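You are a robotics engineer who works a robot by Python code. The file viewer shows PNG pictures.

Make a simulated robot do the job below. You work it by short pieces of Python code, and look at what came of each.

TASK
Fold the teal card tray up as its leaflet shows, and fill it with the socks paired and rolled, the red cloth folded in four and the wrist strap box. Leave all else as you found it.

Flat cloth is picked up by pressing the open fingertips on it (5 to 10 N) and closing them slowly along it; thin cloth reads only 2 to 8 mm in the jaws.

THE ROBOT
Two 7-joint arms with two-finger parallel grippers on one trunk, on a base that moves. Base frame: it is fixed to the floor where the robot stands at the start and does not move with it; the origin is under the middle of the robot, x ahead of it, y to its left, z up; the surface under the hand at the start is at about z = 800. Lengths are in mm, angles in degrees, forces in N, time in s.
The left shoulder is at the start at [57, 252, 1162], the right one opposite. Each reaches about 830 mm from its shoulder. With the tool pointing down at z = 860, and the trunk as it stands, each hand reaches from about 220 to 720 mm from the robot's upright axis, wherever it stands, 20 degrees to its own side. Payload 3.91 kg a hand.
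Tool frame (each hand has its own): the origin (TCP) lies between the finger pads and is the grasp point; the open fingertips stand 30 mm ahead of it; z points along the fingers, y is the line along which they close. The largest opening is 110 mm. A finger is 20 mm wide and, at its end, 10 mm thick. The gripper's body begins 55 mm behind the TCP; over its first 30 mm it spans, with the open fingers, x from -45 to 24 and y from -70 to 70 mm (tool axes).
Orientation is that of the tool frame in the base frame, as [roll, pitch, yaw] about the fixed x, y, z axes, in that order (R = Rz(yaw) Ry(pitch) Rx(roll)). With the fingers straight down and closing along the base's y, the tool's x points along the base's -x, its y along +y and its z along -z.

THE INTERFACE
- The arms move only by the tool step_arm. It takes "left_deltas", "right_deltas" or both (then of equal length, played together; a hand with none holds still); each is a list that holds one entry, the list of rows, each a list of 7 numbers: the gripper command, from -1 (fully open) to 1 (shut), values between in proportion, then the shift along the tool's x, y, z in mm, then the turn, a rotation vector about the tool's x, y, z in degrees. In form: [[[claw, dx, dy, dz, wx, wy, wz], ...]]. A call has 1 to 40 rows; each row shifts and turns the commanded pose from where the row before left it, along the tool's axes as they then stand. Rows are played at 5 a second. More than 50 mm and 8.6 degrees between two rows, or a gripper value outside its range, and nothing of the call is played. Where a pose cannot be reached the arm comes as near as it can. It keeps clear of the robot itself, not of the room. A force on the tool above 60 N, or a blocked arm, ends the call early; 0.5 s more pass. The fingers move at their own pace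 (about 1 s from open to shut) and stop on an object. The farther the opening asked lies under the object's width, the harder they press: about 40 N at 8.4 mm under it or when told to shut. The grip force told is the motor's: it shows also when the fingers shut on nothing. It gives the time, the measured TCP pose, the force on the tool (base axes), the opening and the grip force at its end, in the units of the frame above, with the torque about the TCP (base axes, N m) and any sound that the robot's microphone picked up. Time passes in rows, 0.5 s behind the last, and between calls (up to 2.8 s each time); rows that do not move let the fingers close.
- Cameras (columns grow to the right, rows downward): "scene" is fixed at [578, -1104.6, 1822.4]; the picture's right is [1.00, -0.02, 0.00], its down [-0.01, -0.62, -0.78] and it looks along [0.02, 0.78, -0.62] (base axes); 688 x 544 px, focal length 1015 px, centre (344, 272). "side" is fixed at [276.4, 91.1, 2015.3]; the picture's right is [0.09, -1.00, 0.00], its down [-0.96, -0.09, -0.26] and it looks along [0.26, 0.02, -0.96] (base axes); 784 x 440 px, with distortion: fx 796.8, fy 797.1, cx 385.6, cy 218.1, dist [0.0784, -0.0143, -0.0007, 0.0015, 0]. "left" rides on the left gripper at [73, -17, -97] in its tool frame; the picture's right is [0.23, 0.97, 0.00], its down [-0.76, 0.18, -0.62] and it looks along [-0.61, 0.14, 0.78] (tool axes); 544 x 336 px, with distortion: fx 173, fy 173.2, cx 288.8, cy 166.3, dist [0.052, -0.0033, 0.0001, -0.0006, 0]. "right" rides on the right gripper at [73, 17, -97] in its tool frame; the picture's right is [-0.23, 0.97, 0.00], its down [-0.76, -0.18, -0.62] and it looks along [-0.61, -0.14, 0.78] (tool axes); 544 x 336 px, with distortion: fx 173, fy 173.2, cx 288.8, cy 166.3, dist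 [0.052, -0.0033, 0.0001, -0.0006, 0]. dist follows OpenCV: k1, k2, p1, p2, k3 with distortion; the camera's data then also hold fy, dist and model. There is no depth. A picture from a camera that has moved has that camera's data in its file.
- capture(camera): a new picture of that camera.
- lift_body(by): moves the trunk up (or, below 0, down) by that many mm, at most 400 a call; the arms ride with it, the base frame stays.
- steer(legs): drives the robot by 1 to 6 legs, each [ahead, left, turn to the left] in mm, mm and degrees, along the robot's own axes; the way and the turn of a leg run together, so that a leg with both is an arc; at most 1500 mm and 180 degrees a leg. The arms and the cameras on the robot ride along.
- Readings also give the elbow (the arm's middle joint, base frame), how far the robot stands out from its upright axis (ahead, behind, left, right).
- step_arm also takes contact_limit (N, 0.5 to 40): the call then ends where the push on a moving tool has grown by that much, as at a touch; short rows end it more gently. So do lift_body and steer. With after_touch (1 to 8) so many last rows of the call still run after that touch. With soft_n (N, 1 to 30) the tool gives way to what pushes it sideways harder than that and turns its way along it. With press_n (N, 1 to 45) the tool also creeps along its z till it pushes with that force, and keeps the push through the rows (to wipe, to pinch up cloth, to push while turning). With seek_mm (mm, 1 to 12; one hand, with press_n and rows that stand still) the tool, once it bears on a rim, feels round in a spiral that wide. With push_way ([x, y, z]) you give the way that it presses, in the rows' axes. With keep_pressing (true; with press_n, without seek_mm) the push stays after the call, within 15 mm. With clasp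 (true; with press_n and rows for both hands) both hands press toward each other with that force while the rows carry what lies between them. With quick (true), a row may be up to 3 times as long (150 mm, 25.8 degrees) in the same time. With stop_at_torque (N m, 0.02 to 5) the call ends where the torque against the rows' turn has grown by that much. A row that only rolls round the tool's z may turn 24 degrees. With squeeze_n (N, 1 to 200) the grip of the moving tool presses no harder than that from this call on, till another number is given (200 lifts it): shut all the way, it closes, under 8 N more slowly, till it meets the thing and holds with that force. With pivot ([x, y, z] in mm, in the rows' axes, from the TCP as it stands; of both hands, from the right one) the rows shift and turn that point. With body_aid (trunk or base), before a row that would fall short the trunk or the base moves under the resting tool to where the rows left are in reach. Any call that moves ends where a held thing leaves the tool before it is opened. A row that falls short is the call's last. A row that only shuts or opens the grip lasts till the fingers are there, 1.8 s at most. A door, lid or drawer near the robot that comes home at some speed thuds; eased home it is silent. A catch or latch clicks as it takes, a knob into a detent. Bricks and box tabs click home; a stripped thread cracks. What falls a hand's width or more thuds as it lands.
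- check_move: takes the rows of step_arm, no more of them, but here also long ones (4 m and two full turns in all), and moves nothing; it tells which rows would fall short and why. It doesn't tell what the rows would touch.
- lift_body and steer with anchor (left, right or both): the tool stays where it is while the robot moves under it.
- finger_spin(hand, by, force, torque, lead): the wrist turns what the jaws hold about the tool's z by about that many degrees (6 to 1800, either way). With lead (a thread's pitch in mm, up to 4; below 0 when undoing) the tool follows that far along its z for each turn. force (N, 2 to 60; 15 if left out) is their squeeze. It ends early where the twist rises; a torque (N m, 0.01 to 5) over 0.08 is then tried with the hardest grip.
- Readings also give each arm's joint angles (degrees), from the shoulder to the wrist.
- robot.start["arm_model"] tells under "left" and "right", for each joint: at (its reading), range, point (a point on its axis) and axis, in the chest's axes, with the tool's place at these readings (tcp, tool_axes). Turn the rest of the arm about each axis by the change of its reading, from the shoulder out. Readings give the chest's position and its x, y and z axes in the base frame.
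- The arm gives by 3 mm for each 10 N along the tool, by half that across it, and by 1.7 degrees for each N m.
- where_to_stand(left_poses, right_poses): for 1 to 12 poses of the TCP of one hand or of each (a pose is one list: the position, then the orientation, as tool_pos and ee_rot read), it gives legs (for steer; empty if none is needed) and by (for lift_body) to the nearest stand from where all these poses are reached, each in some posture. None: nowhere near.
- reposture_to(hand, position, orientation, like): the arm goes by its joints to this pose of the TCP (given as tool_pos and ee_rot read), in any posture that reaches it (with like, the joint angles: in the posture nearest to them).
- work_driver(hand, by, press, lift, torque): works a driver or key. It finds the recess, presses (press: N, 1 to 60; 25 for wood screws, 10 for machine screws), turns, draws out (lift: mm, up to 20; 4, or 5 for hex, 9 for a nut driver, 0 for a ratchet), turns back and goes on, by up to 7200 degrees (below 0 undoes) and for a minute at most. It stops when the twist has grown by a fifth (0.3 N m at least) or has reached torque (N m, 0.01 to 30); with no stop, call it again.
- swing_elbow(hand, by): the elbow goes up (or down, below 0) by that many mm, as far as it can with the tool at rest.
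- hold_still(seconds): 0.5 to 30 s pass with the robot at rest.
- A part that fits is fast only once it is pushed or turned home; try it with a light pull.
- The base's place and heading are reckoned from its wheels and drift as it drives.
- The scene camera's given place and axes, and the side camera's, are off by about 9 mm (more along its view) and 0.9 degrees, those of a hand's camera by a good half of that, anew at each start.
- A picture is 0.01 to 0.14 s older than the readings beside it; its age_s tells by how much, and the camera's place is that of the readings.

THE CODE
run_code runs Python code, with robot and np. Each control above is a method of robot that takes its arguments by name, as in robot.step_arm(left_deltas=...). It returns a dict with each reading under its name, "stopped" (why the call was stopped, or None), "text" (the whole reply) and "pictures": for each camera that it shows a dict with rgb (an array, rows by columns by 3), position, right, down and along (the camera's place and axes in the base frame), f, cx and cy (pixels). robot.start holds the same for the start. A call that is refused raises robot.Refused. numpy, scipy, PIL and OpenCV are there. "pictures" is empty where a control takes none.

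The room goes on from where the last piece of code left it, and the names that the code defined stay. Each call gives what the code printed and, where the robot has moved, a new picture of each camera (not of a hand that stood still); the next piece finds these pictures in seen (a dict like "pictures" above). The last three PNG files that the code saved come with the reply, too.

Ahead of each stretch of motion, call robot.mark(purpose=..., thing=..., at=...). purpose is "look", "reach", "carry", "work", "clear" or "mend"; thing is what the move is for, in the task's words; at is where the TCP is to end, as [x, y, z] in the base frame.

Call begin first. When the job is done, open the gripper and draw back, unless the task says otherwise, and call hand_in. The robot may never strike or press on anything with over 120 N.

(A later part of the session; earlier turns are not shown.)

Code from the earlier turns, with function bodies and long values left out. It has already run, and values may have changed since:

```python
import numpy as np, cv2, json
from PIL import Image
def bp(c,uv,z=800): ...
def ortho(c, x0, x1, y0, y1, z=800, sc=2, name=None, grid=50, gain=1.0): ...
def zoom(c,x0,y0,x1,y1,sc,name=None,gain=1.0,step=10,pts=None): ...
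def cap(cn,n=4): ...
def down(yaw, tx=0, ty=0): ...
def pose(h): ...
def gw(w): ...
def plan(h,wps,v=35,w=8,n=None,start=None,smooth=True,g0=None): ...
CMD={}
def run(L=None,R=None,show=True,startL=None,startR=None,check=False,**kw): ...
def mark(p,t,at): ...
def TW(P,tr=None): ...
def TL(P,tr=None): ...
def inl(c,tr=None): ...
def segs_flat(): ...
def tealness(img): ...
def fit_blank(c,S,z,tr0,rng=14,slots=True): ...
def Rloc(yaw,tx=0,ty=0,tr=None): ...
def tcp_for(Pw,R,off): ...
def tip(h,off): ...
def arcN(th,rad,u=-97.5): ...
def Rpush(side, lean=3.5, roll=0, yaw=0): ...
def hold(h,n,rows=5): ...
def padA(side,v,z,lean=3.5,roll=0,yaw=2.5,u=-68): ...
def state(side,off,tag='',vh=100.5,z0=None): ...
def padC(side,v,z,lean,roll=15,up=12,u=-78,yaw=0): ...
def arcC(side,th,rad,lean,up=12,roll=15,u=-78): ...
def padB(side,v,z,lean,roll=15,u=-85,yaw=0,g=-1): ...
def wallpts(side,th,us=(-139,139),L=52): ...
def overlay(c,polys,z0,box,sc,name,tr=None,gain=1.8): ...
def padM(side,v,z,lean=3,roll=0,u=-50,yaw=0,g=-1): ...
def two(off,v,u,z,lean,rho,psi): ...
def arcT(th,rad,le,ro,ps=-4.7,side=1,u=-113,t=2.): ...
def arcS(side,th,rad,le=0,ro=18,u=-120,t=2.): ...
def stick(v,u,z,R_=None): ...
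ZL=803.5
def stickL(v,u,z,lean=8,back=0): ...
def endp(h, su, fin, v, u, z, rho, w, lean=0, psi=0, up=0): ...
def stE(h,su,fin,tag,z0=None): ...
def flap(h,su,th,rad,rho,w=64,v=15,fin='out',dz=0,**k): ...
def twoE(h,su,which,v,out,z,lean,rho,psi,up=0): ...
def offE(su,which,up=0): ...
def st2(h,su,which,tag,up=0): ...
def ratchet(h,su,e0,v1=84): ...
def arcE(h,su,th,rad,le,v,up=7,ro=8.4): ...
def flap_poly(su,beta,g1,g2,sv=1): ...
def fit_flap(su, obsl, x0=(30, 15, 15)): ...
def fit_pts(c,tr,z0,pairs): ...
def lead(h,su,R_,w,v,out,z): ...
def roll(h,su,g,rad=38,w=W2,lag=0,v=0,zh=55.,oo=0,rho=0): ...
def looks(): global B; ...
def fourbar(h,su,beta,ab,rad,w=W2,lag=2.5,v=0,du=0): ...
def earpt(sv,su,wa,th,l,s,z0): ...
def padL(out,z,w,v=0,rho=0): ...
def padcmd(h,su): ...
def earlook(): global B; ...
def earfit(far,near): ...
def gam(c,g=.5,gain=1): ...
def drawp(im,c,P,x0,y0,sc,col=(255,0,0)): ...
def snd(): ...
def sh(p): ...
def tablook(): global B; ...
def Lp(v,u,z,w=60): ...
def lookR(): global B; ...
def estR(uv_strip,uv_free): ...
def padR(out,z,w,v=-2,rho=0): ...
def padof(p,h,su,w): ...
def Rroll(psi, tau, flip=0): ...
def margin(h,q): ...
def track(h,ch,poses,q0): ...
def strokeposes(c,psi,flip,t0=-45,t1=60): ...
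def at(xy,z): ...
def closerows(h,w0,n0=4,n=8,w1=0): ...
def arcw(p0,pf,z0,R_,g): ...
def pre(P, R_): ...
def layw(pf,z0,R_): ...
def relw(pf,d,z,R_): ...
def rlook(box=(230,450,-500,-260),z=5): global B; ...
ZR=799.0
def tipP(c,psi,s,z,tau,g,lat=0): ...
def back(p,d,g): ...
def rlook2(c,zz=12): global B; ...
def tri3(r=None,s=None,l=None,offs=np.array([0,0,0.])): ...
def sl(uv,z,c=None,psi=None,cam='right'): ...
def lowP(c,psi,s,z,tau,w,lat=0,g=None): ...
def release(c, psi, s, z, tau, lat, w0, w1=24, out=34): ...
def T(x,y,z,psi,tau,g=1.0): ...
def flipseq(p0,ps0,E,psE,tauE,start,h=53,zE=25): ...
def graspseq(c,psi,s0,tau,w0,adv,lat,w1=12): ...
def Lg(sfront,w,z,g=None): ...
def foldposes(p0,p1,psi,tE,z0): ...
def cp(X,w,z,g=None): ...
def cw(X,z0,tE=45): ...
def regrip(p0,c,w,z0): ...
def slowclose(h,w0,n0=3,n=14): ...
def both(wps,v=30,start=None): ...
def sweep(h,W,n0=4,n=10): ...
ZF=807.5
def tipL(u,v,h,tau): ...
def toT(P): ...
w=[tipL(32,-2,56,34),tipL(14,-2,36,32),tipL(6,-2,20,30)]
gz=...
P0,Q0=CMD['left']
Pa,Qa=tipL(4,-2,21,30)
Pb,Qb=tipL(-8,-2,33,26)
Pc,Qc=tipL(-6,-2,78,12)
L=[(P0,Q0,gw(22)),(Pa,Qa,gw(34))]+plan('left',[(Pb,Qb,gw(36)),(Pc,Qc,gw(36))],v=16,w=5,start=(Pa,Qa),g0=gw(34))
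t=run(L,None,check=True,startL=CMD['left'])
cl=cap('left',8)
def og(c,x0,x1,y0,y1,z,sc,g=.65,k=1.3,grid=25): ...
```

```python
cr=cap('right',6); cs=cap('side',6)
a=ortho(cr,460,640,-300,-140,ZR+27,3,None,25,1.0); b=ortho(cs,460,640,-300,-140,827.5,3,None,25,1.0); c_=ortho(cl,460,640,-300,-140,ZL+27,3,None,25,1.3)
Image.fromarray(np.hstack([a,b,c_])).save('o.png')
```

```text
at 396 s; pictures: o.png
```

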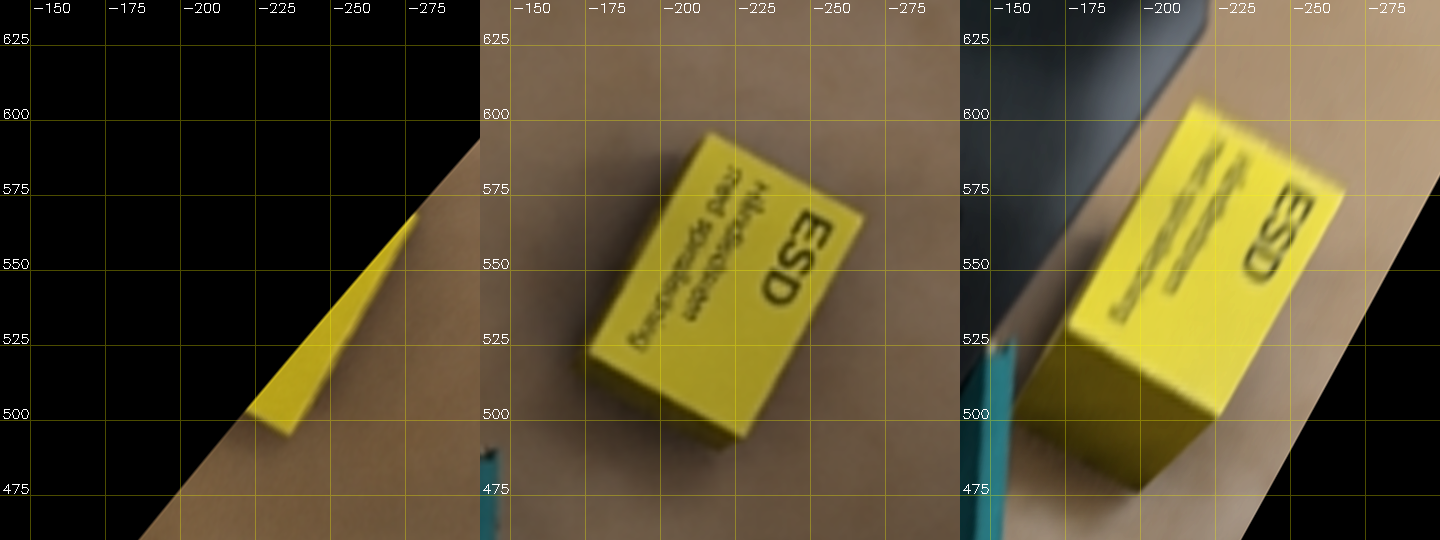

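```python
RB=down(-119.2); PB=np.array([546.5,-232.,ZR+30+62])
L=plan('left',[(np.array([400,40,975.]),down(-2.5),gw(70)),(np.array([440,195,1000.]),down(5),-1.0)],v=34,start=CMD['left'])
R=plan('right',[(PB+[-6,-25,45],RB,-1.0),(PB,RB,-1.0)],n=len(L))
t=run(L,R,check=True,startL=CMD['left']); print(len(L),t)
if t.startswith('every row'):
    mark('reach','wrist strap box',PB)
    run(L,R,startL=CMD['left'])
    cr=cap('right',6); cs=cap('side',8); cl=cap('left',6)
    Image.fromarray(ortho(cr,460,640,-320,-140,ZR+27,3,None,25,1.0)).save('o.png')
    Image.fromarray(og(cs,280,500,-150,160,808,3.5)).save('s.png')
```

```text
7 every row is in reach
t 397.8 stopped: None
  l [439.6, 195.7, 1000.1] [-179.8, -0.3, -175.0] F [0.7, 0.5, -0.2] T [-0.07, 0.1, 0.0] w 109.9 0.0 el [145.9, 288.9, 1190.0]
  r [546.2, -232.2, 890.5] [-179.9, 0.4, 60.8] F [0.1, -0.4, 0.4] T [0.04, 0.0, 0.02] w 109.9 0.1 el [391.9, -497.1, 1110.0]
  extra {"left joints allow a turn about the tool's z of": [200.0, -140.0], "right joints allow a turn about the tool's z of": [170.0, -170.0], 'stops so far': '2, the hardest at 90 N'}
at 398 s; pictures: scene, right, left, side, o.png, s.png
```

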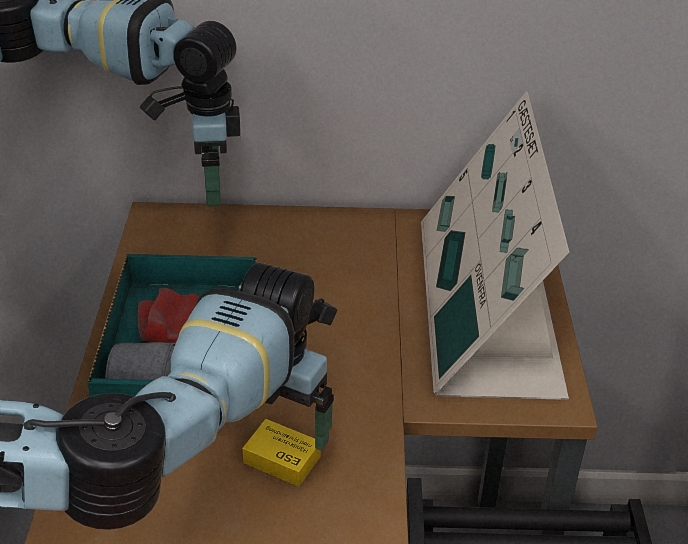

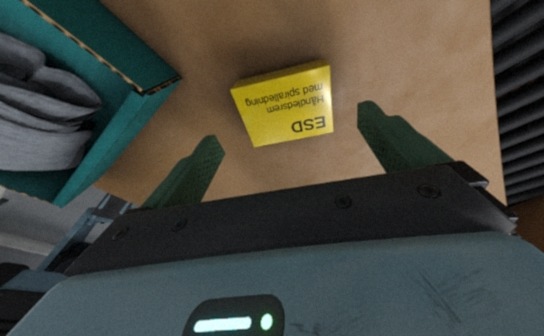

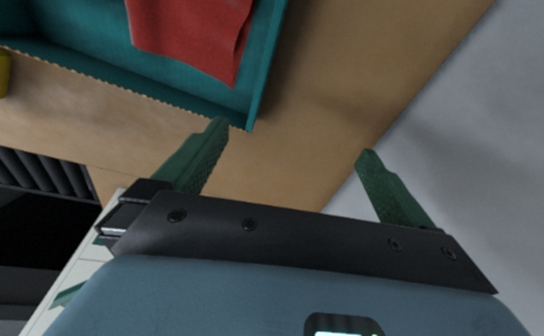

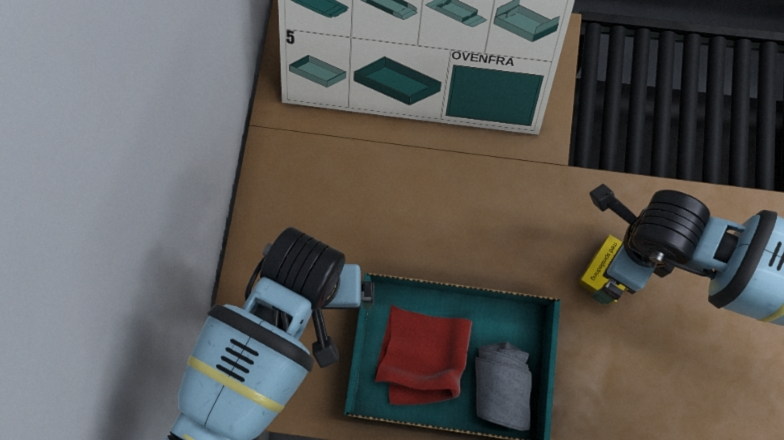

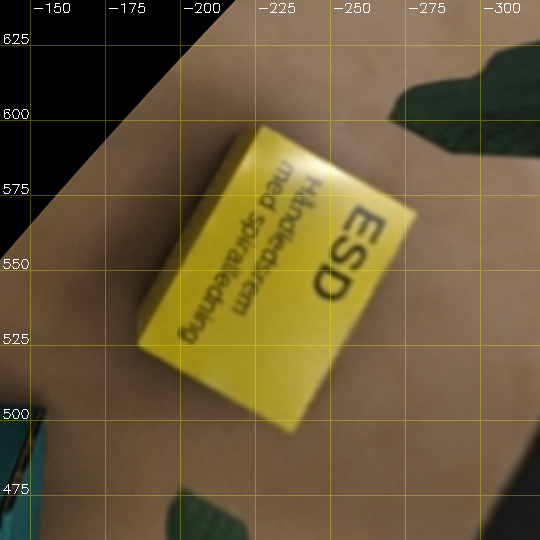

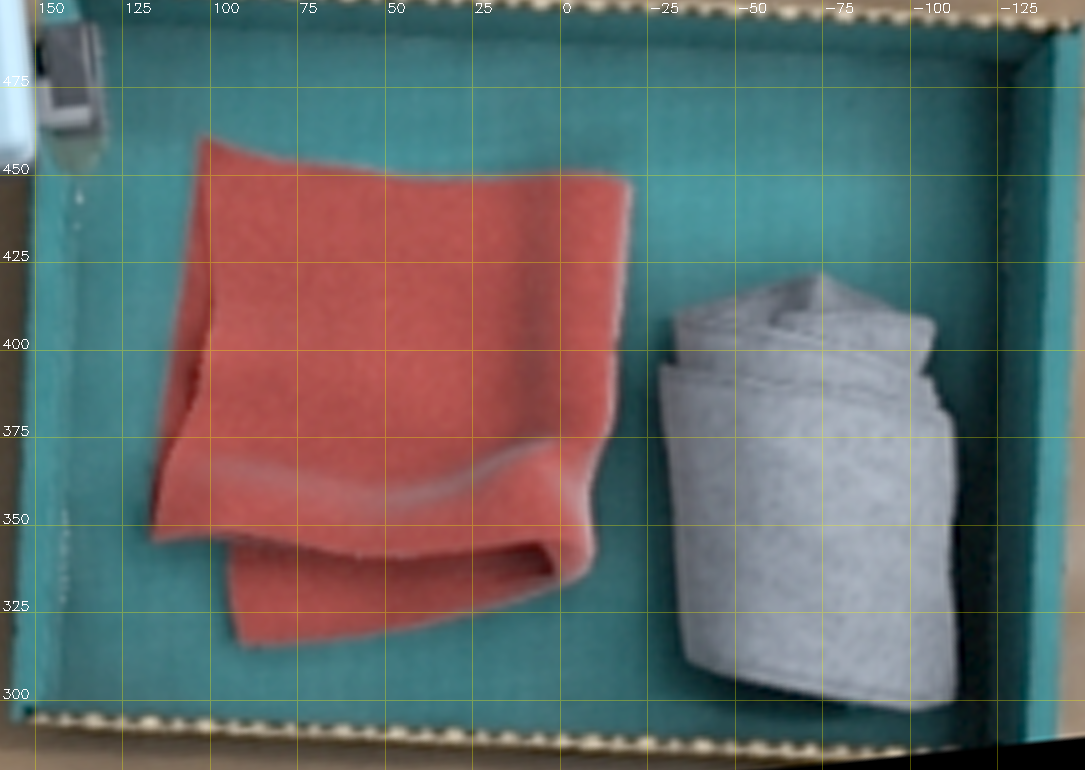

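```python
RB=down(-119.3); cB=np.array([547.,-232.4,ZR+36]); PG=cB+7*RB[:,0]
R=plan('right',[(PG+[0,0,22],RB,gw(104)),(PG,RB,gw(98))],n=4,start=CMD['right'])+[(PG,RB,1.0)]
t=run(None,R,check=True,startR=CMD['right']); print(len(R),t)
if t.startswith('every row'):
    mark('reach','wrist strap box',PG)
    run(None,R,startR=CMD['right'],squeeze_n=18)
    cr=cap('right',6)
    Image.fromarray(ortho(cr,460,640,-320,-140,ZR+27,3,None,25,1.0)).save('o.png')
```

```text
5 every row is in reach
t 400.3 stopped: None
  l [439.8, 195.7, 999.8] [-179.8, -0.2, -175.0] F [0.8, 0.5, -0.3] T [-0.08, 0.11, 0.0] w 109.9 0.0 el [145.9, 288.9, 1190.0]
  r [550.0, -226.1, 834.3] [180.0, 0.1, 60.8] F [-0.1, -0.1, 0.5] T [0.02, -0.01, 0.03] w 83.3 14.5 el [386.8, -480.9, 1082.1]
  extra {"right joints allow a turn about the tool's z of": [170.0, -170.0], 'stops so far': '2, the hardest at 90 N'}
at 400 s; pictures: scene, right, side, o.png
```

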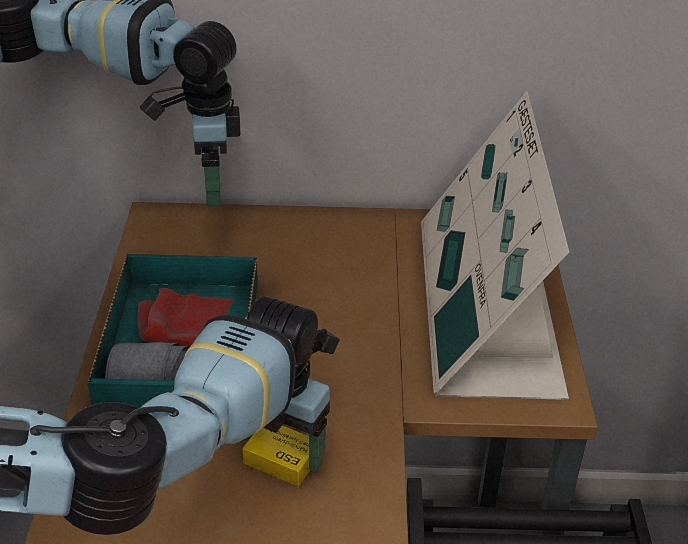

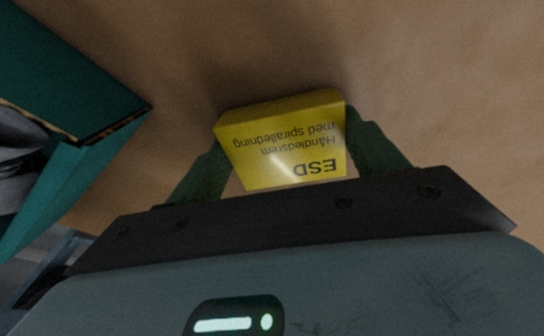

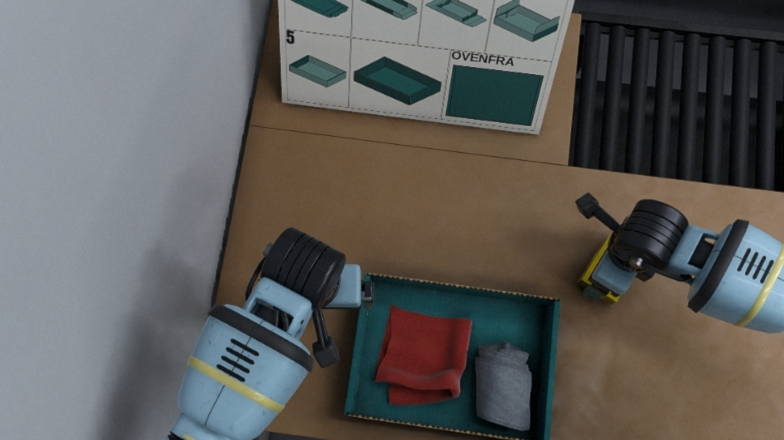

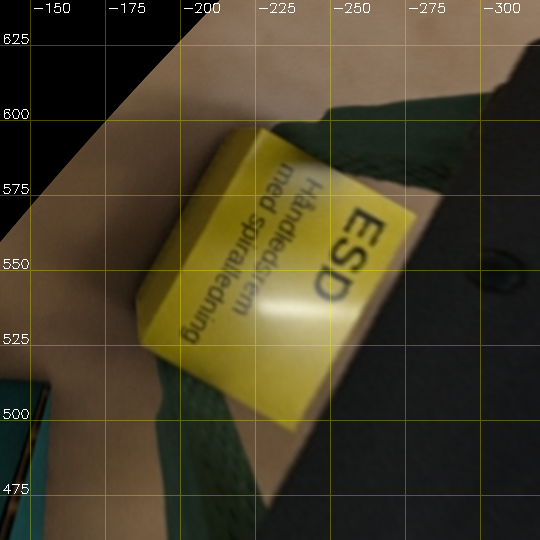

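```python
RT=down(-182.5); PH=np.array([462.5,-72,835+72.])
R=plan('right',[(PG+[0,0,55],RB,1.0),(np.array([515,-170,835+88.]),down(-143),1.0),(PH,RT,1.0)],v=26,w=8,start=CMD['right'])
t=run(None,R,check=True,startR=CMD['right']); print(len(R),t)
print(run(None,R+plan('right',[(PH-[0,0,69],RT,1.0)],start=R[-1][:2]),check=True,startR=CMD['right']))
if t.startswith('every row'):
    mark('carry','wrist strap box',PH)
    run(None,R,startR=CMD['right'])
    cr=cap('right',6); cs=cap('side',6); cl=cap('left',6)
    a=og(cr,380,520,-170,60,ZR+56,3.5); b=og(cr,380,520,-170,60,ZR+4,3.5)
    Image.fromarray(np.vstack([a,b])).save('o.png')
```

```text
11 every row is in reach
every row is in reach
t 403.0 stopped: None
  l [440.1, 195.6, 999.6] [-179.8, -0.2, -175.0] F [0.6, 0.6, -0.4] T [-0.09, 0.07, 0.0] w 109.9 0.0 el [147.0, 289.1, 1190.0]
  r [462.8, -71.9, 906.2] [-179.8, 0.2, -2.6] F [0.2, 0.1, -0.1] T [-0.02, 0.02, 0.02] w 83.3 15.6 el [367.0, -366.0, 1108.1]
  extra {"right joints allow a turn about the tool's z of": [90.0, -250.0], 'stops so far': '2, the hardest at 90 N'}
at 403 s; pictures: scene, right, side, o.png
```

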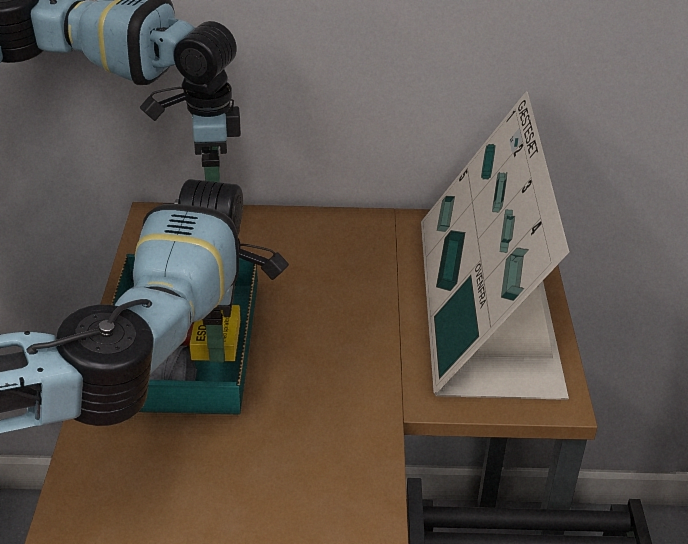

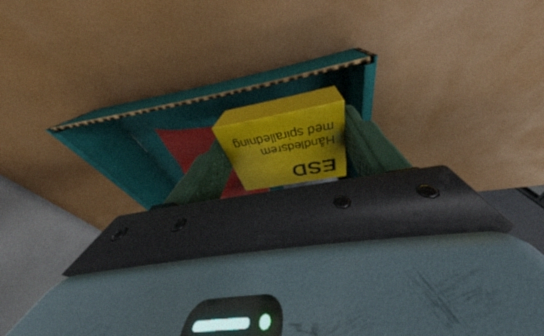

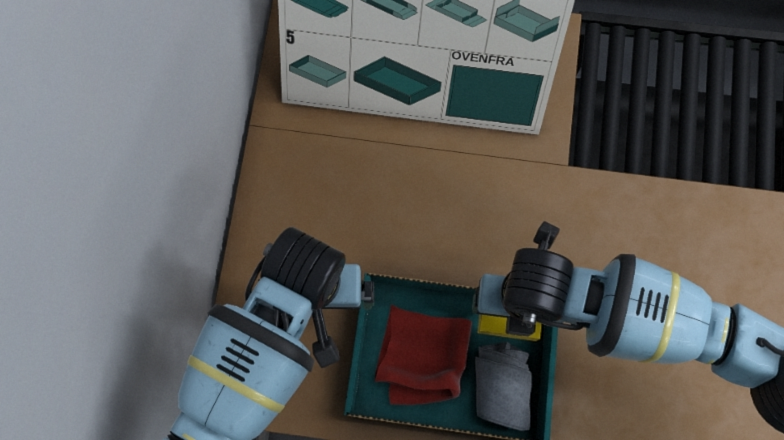

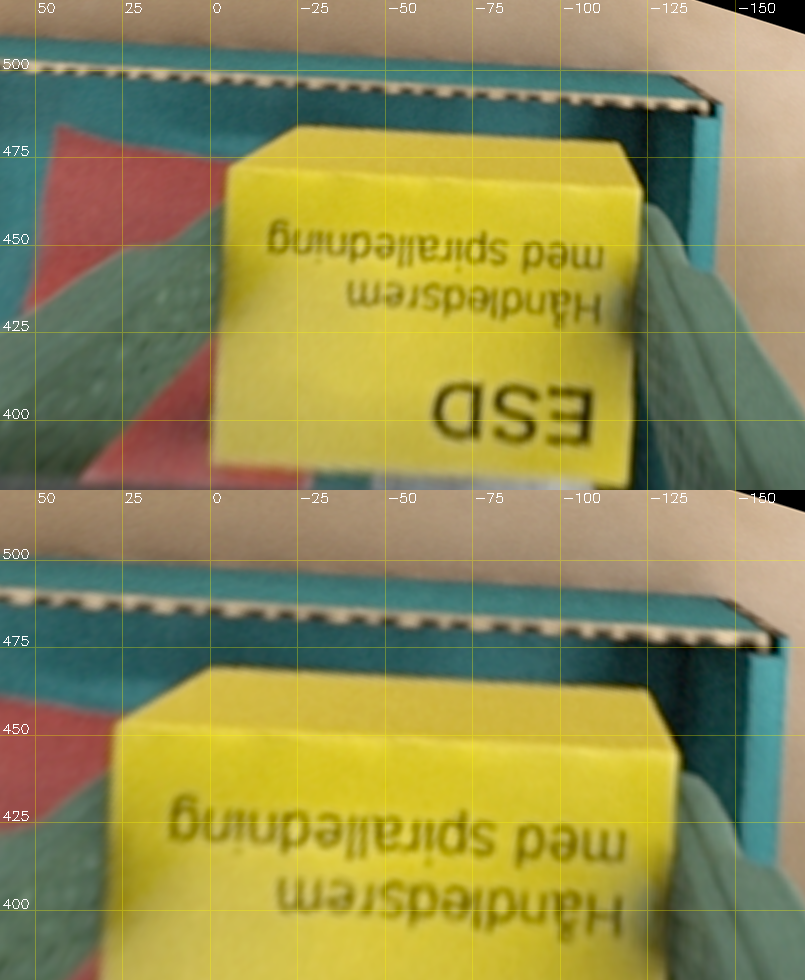

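```python
PD=np.array([465.3,-72.3,835.5])
R=plan('right',[(PD+[0,0,62],RT,1.0),(PD,RT,1.0)],v=12,start=CMD['right'])
t=run(None,R,check=True,startR=CMD['right']); print(len(R),t)
if t.startswith('every row'):
    mark('carry','wrist strap box',PD+[0,0,2])
    run(None,R,startR=CMD['right'],contact_limit=4)
    cr=cap('right',6); cl=cap('left',6)
    Image.fromarray(og(cr,380,520,-170,60,ZR+30,3.5)).save('o.png')
```

```text
6 every row is in reach
t 406.6 stopped: stopped in row 6 (right hand): the force on the tool changed by as much as was asked; the commanded pose now lies on the row's line, as far along as the tool got
  l [440.1, 195.6, 999.3] [-179.8, -0.3, -175.0] F [0.5, 0.5, -0.2] T [-0.07, 0.07, 0.0] w 109.9 0.1 el [145.9, 289.0, 1189.0]
  r [465.4, -72.9, 837.1] [-179.9, 0.1, -2.4] F [-0.1, -0.3, 0.8] T [-0.03, -0.04, 0.01] w 83.3 15.5 el [356.0, -357.0, 1074.0]
  extra {"right joints allow a turn about the tool's z of": [100.0, -250.0], 'stops so far': '2, the hardest at 90 N', 'stopped in row 6 (right hand)': "the force on the tool changed by as much as was asked; the commanded pose now lies on the row's line, as far along as the tool got"}
at 407 s; pictures: scene, right, side, o.png
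```

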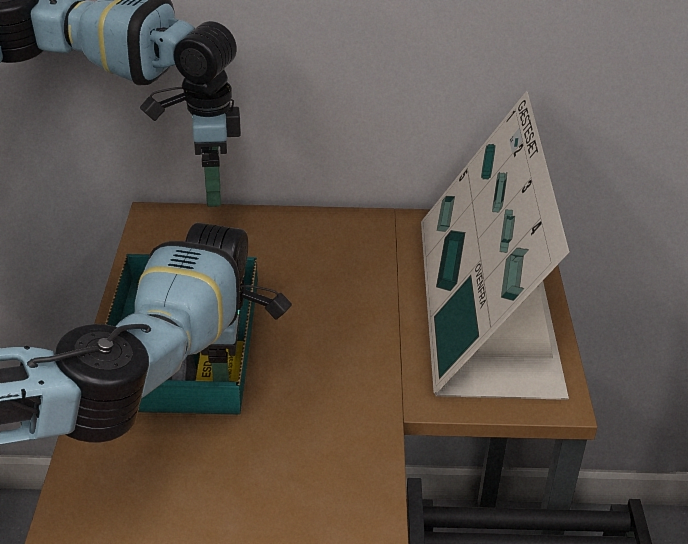

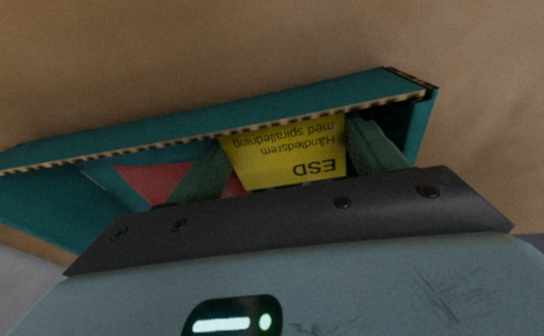

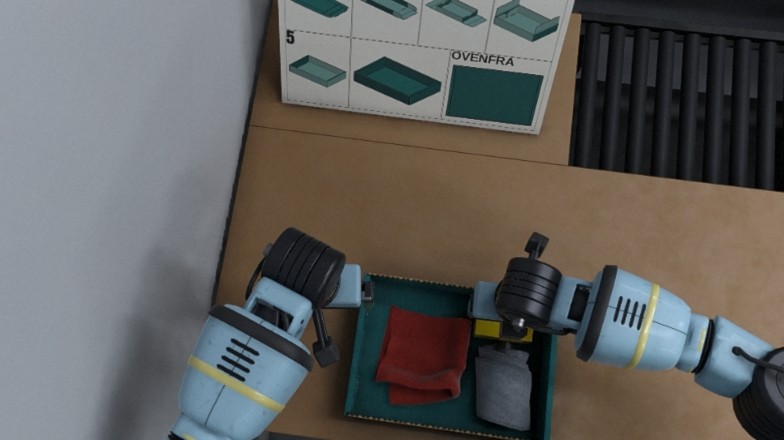

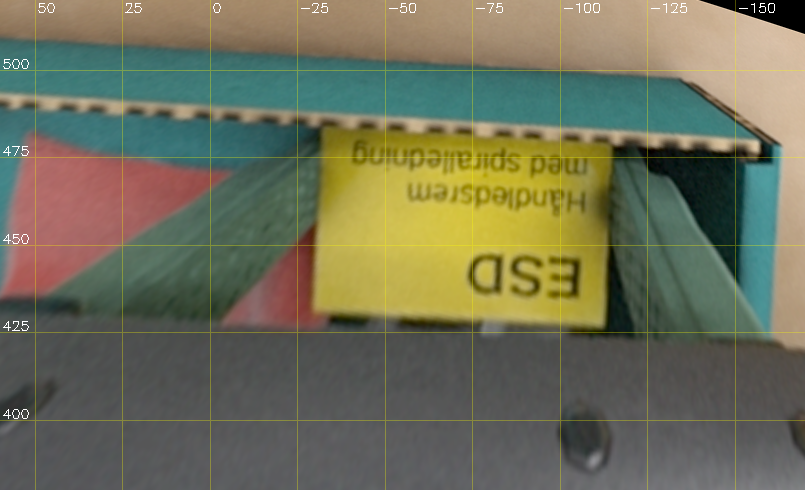

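```python
p0,R0=pose('right')
R=[(p0,R0,gw(89)),(p0+[0,0,14],R0,gw(89)),(p0+[0,0,42],R0,gw(89)),(p0+[0,-2,76],R0,gw(89))]
R+=plan('right',[(p0+[-5,-50,125],down(-172),-1.0),(np.array([430,-290,1010.]),down(-140),-1.0)],v=40,start=R[-1][:2],g0=gw(89))
t=run(None,R,check=True); print(len(R),t)
if t.startswith('every row'):
    mark('clear','wrist strap box',R[-1][0])
    run(None,R)
    cs=cap('side',8); cc=cap('scene',8)
    Image.fromarray(og(cs,280,500,-150,160,808,3.5)).save('s.png')
    gz(cc,80,240,270,420,5,'sc.png',.7,1.3)
```

```text
11 every row is in reach
t 409.7 stopped: None
  l [440.3, 196.1, 999.1] [-179.8, -0.3, -175.0] F [0.7, 0.4, -0.3] T [-0.06, 0.08, 0.0] w 109.9 0.0 el [145.9, 289.0, 1189.0]
  r [429.6, -289.1, 1010.5] [179.9, -0.2, 39.9] F [0.3, -0.1, 0.1] T [0.01, 0.05, 0.02] w 109.7 0.0 el [381.0, -590.9, 1151.0]
  extra {"right joints allow a turn about the tool's z of": [120.0, -210.0], 'stops so far': '2, the hardest at 90 N'}
at 410 s; pictures: scene, right, side, s.png, sc.png
```

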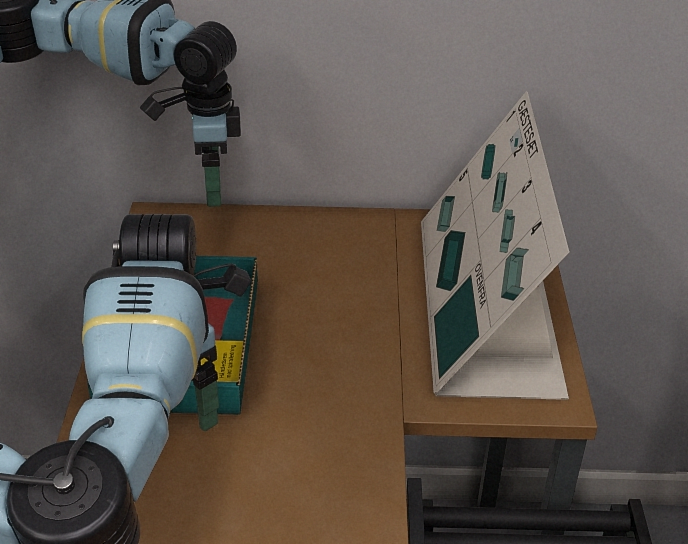

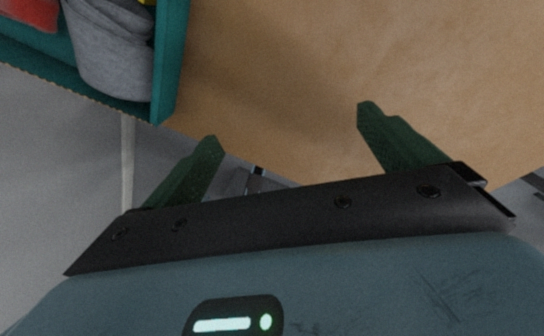

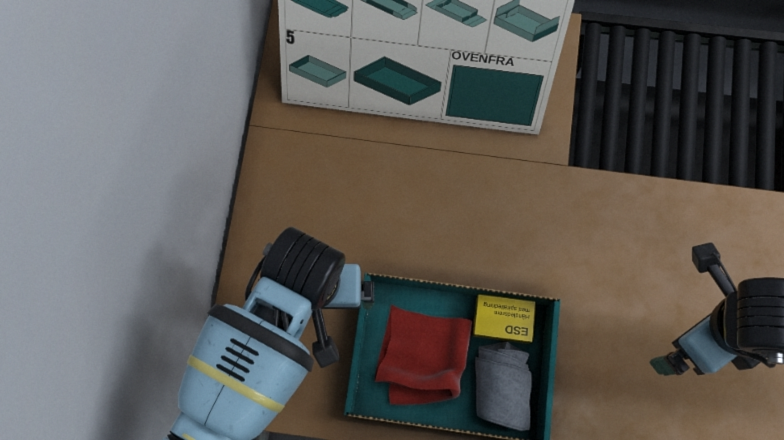

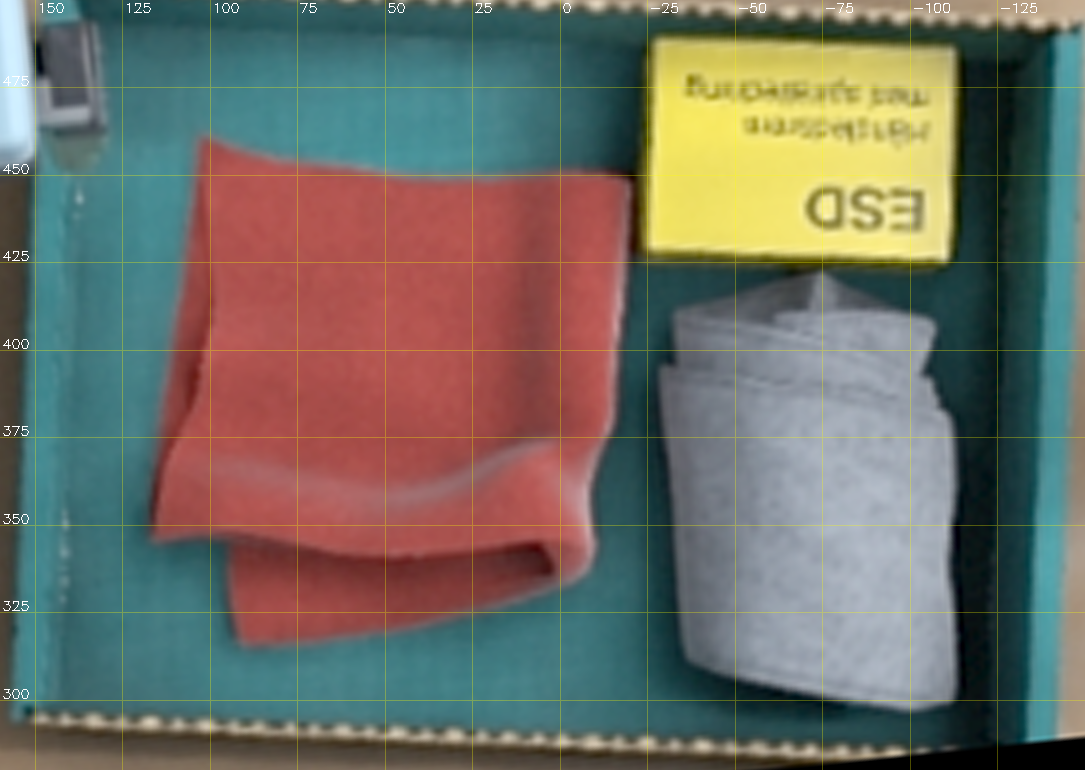

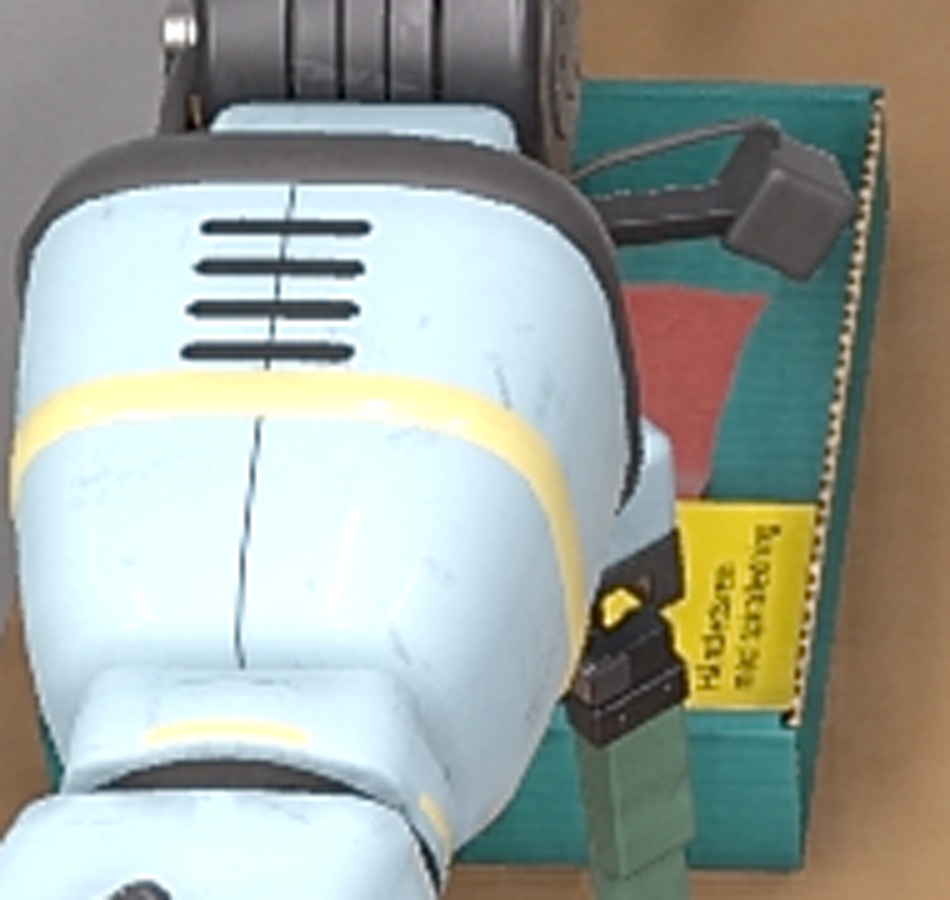

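```python
RQ=down(-92.5); PQ=np.array([364.,105,ZF+30+50])
L=plan('left',[(PQ+[8,12,40],down(-75),gw(54)),(PQ,RQ,gw(46))],v=26,w=8.3)
t=run(L,None,check=True); print(len(L),t)
print(run(L+plan('left',[(PQ-[0,0,47],RQ,None),(PQ+[-12,-20,-20],RQ,None)],start=L[-1][:2]),None,check=True))
```

```text
12 every row is in reach
every row is in reach
at 410 s; pictures: scene, side
```

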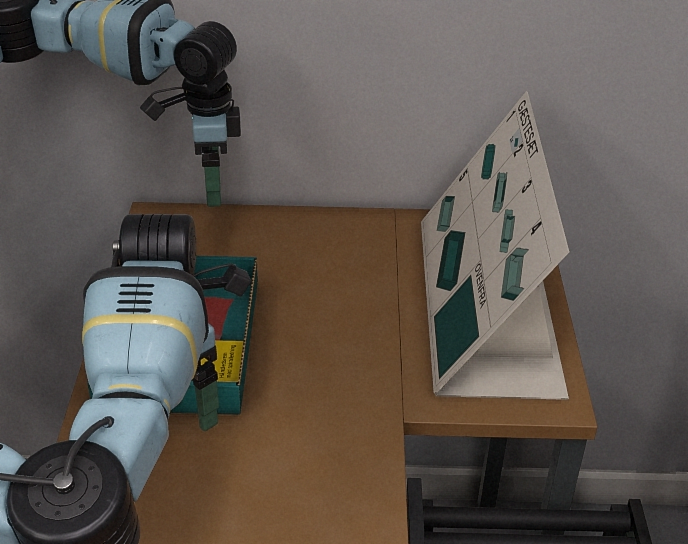

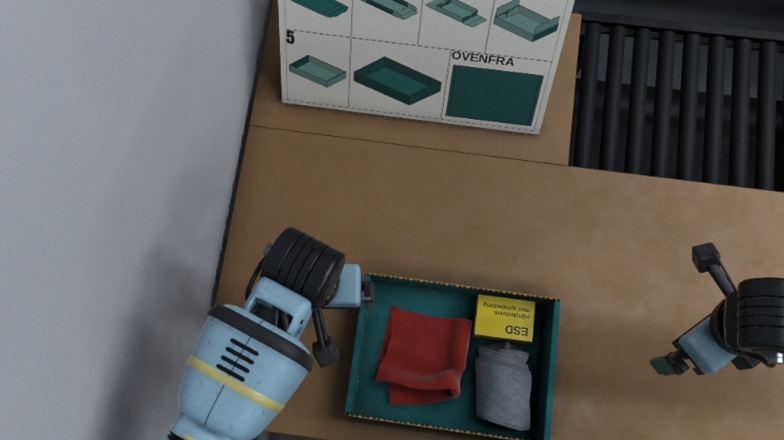

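```python
mark('reach','red cloth',PQ)
run(L,None)
cl=cap('left',8)
a=og(cl,290,490,-40,160,ZF+4,3.5); b=og(cl,290,490,-40,160,ZF+18,3.5)
Image.fromarray(np.hstack([a,b])).save('o.png')
gz(cl,200,30,440,215,5,'l.png')
```

```text
t 412.4 stopped: None
  l [364.2, 104.5, 887.6] [180.0, 0.0, 87.1] F [0.7, 0.6, -0.1] T [-0.09, 0.09, 0.0] w 46.0 0.1 el [133.1, 298.0, 1145.0]
  r [429.5, -289.4, 1010.4] [179.9, -0.2, 39.8] F [0.1, 0.0, 0.2] T [-0.01, 0.01, 0.02] w 109.7 0.0 el [382.1, -590.2, 1151.1]
  extra {"left joints allow a turn about the tool's z of": [120.0, -220.0], 'stops so far': '2, the hardest at 90 N'}
at 412 s; pictures: scene, left, side, o.png, l.png
```

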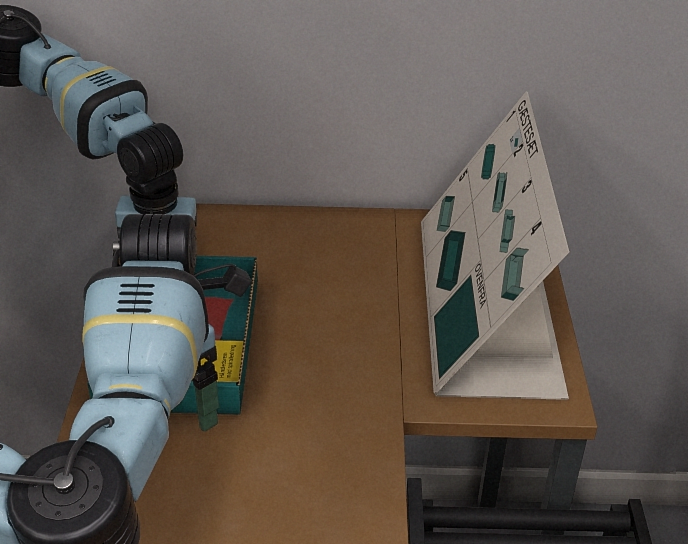

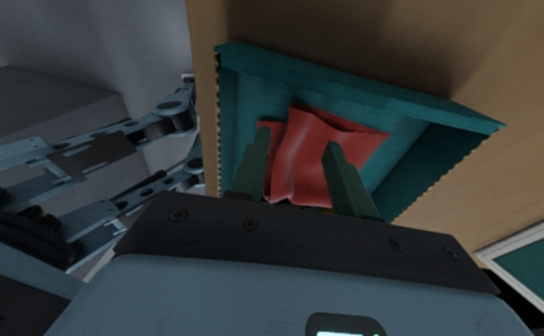

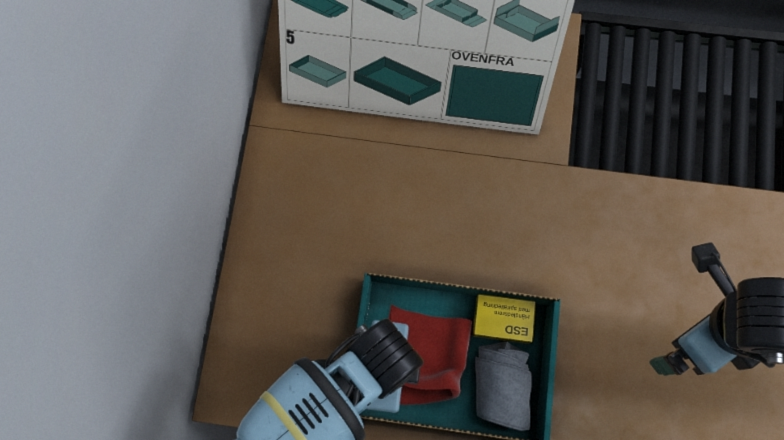

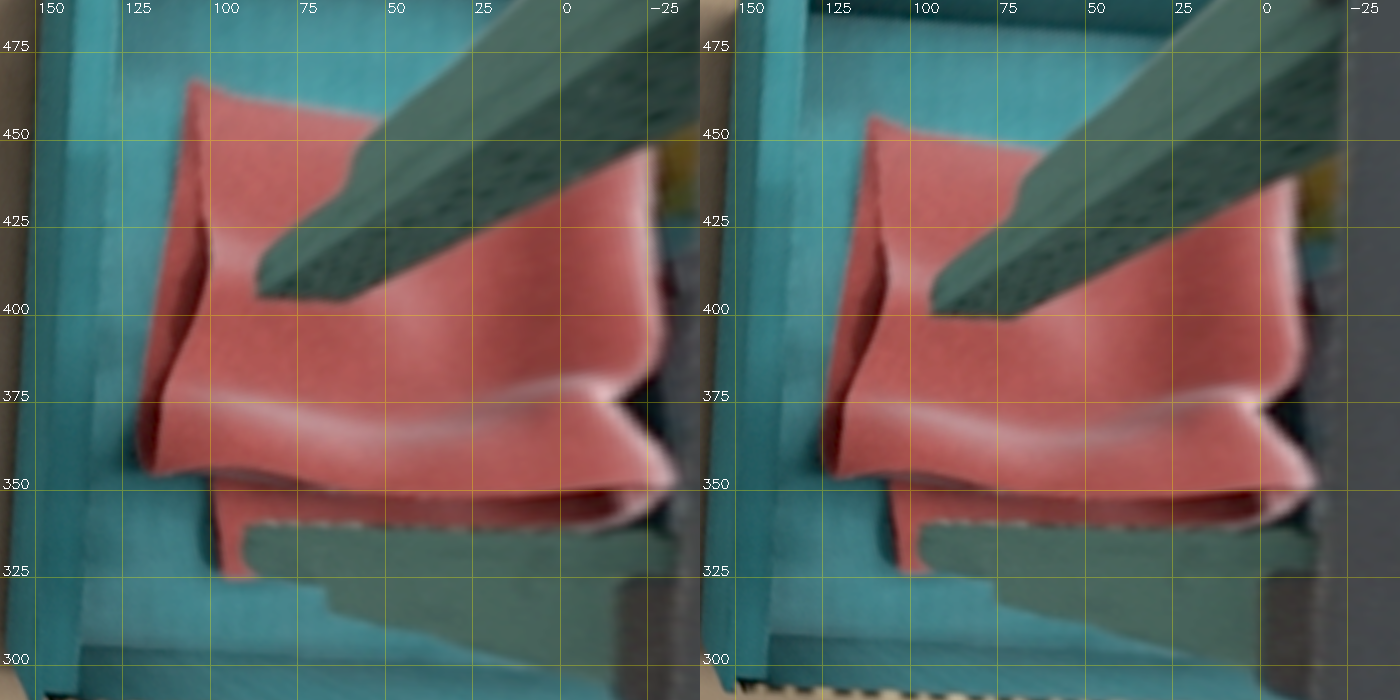

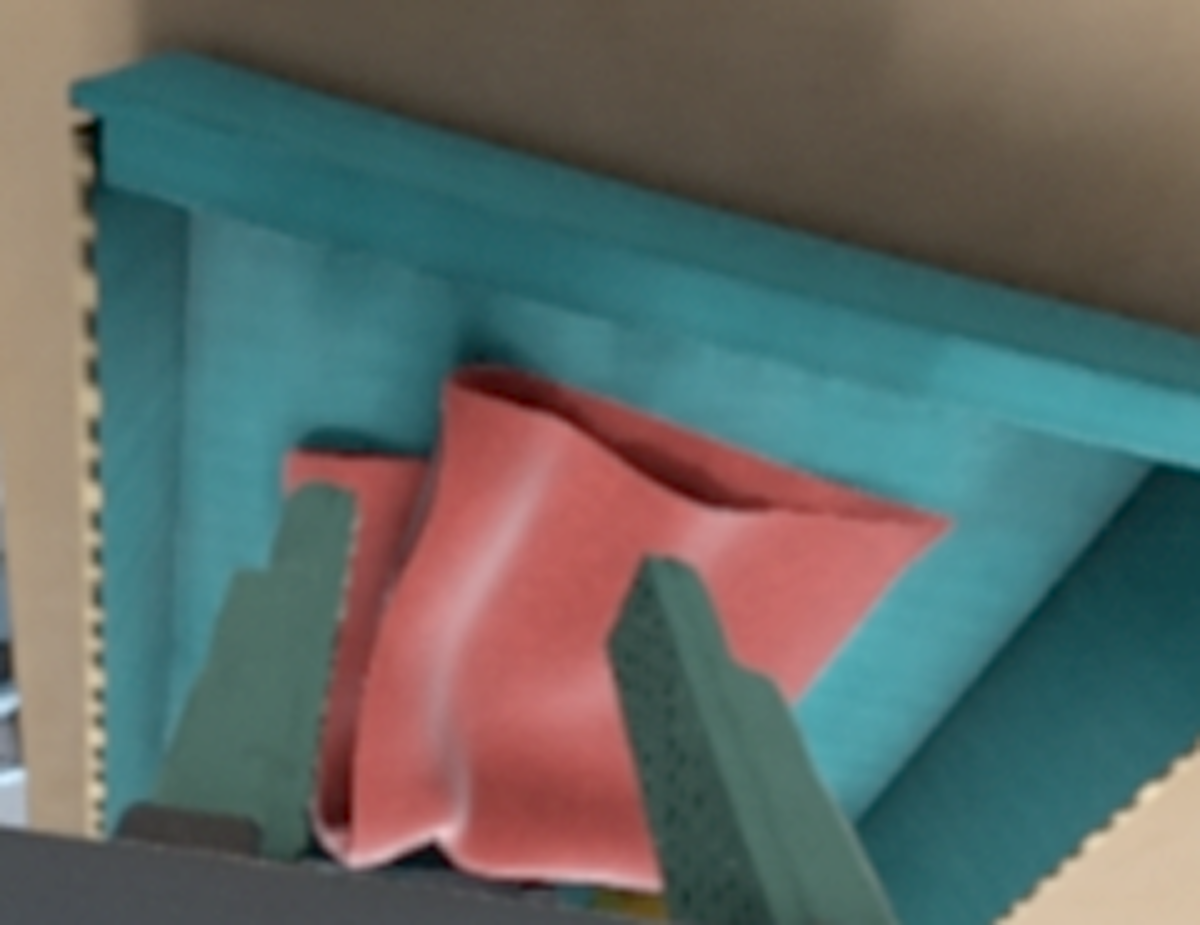

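```python
PQ=np.array([366.,113,ZF+30+3])
L=plan('left',[(PQ+[0,0,22],RQ,gw(44)),(PQ+[0,0,7],RQ,gw(44))],n=3,start=CMD['left'])+[(PQ,RQ,gw(44))]
t=run(L,None,check=True,startL=CMD['left']); print(len(L),t)
if t.startswith('every row'):
    mark('reach','red cloth',PQ)
    run(L,None,startL=CMD['left'])
    p0,_=pose('left')
    ws=np.linspace(44,8,8)[1:]
    L=[(p0,RQ,gw(44))]*2+[(p0+[4*(44-w)/36,0,0],RQ,gw(w)) for w in ws]+[(p0+[4,0,0],RQ,1.0)]
    mark('work','red cloth',p0+[4,0,-2])
    run(L,None,press_n=5,squeeze_n=20)
    cl=cap('left',8)
    Image.fromarray(og(cl,290,490,-40,160,ZF+4,3.5)).save('o.png')
    gz(cl,200,30,440,215,5,'l.png')
```

```text
4 every row is in reach
t 413.5 stopped: None
  l [365.8, 112.7, 840.8] [-179.8, 0.0, 87.1] F [0.4, 0.2, -0.4] T [-0.03, 0.05, 0.0] w 43.0 0.1 el [137.1, 294.1, 1128.9]
  r [429.4, -289.3, 1010.4] [179.9, -0.2, 39.8] F [0.1, -0.1, -0.1] T [0.02, 0.01, 0.03] w 109.7 0.0 el [381.1, -591.0, 1150.8]
  extra {"left joints allow a turn about the tool's z of": [120.0, -220.0], 'stops so far': '2, the hardest at 90 N'}
t 416.5 stopped: None
  l [370.0, 112.4, 839.5] [179.6, 0.0, 87.7] F [-0.4, 1.3, 4.1] T [-0.12, 0.09, -0.02] w 11.5 17.6 el [137.9, 292.0, 1127.1]
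  r [429.1, -289.4, 1010.6] [179.9, -0.2, 39.8] F [0.0, -0.2, 0.0] T [0.02, 0.0, 0.02] w 109.7 0.1 el [381.1, -591.0, 1150.8]
  extra {"left joints allow a turn about the tool's z of": [120.0, -220.0], 'stops so far': '2, the hardest at 90 N'}
at 417 s; pictures: scene, left, side, o.png, l.png
```

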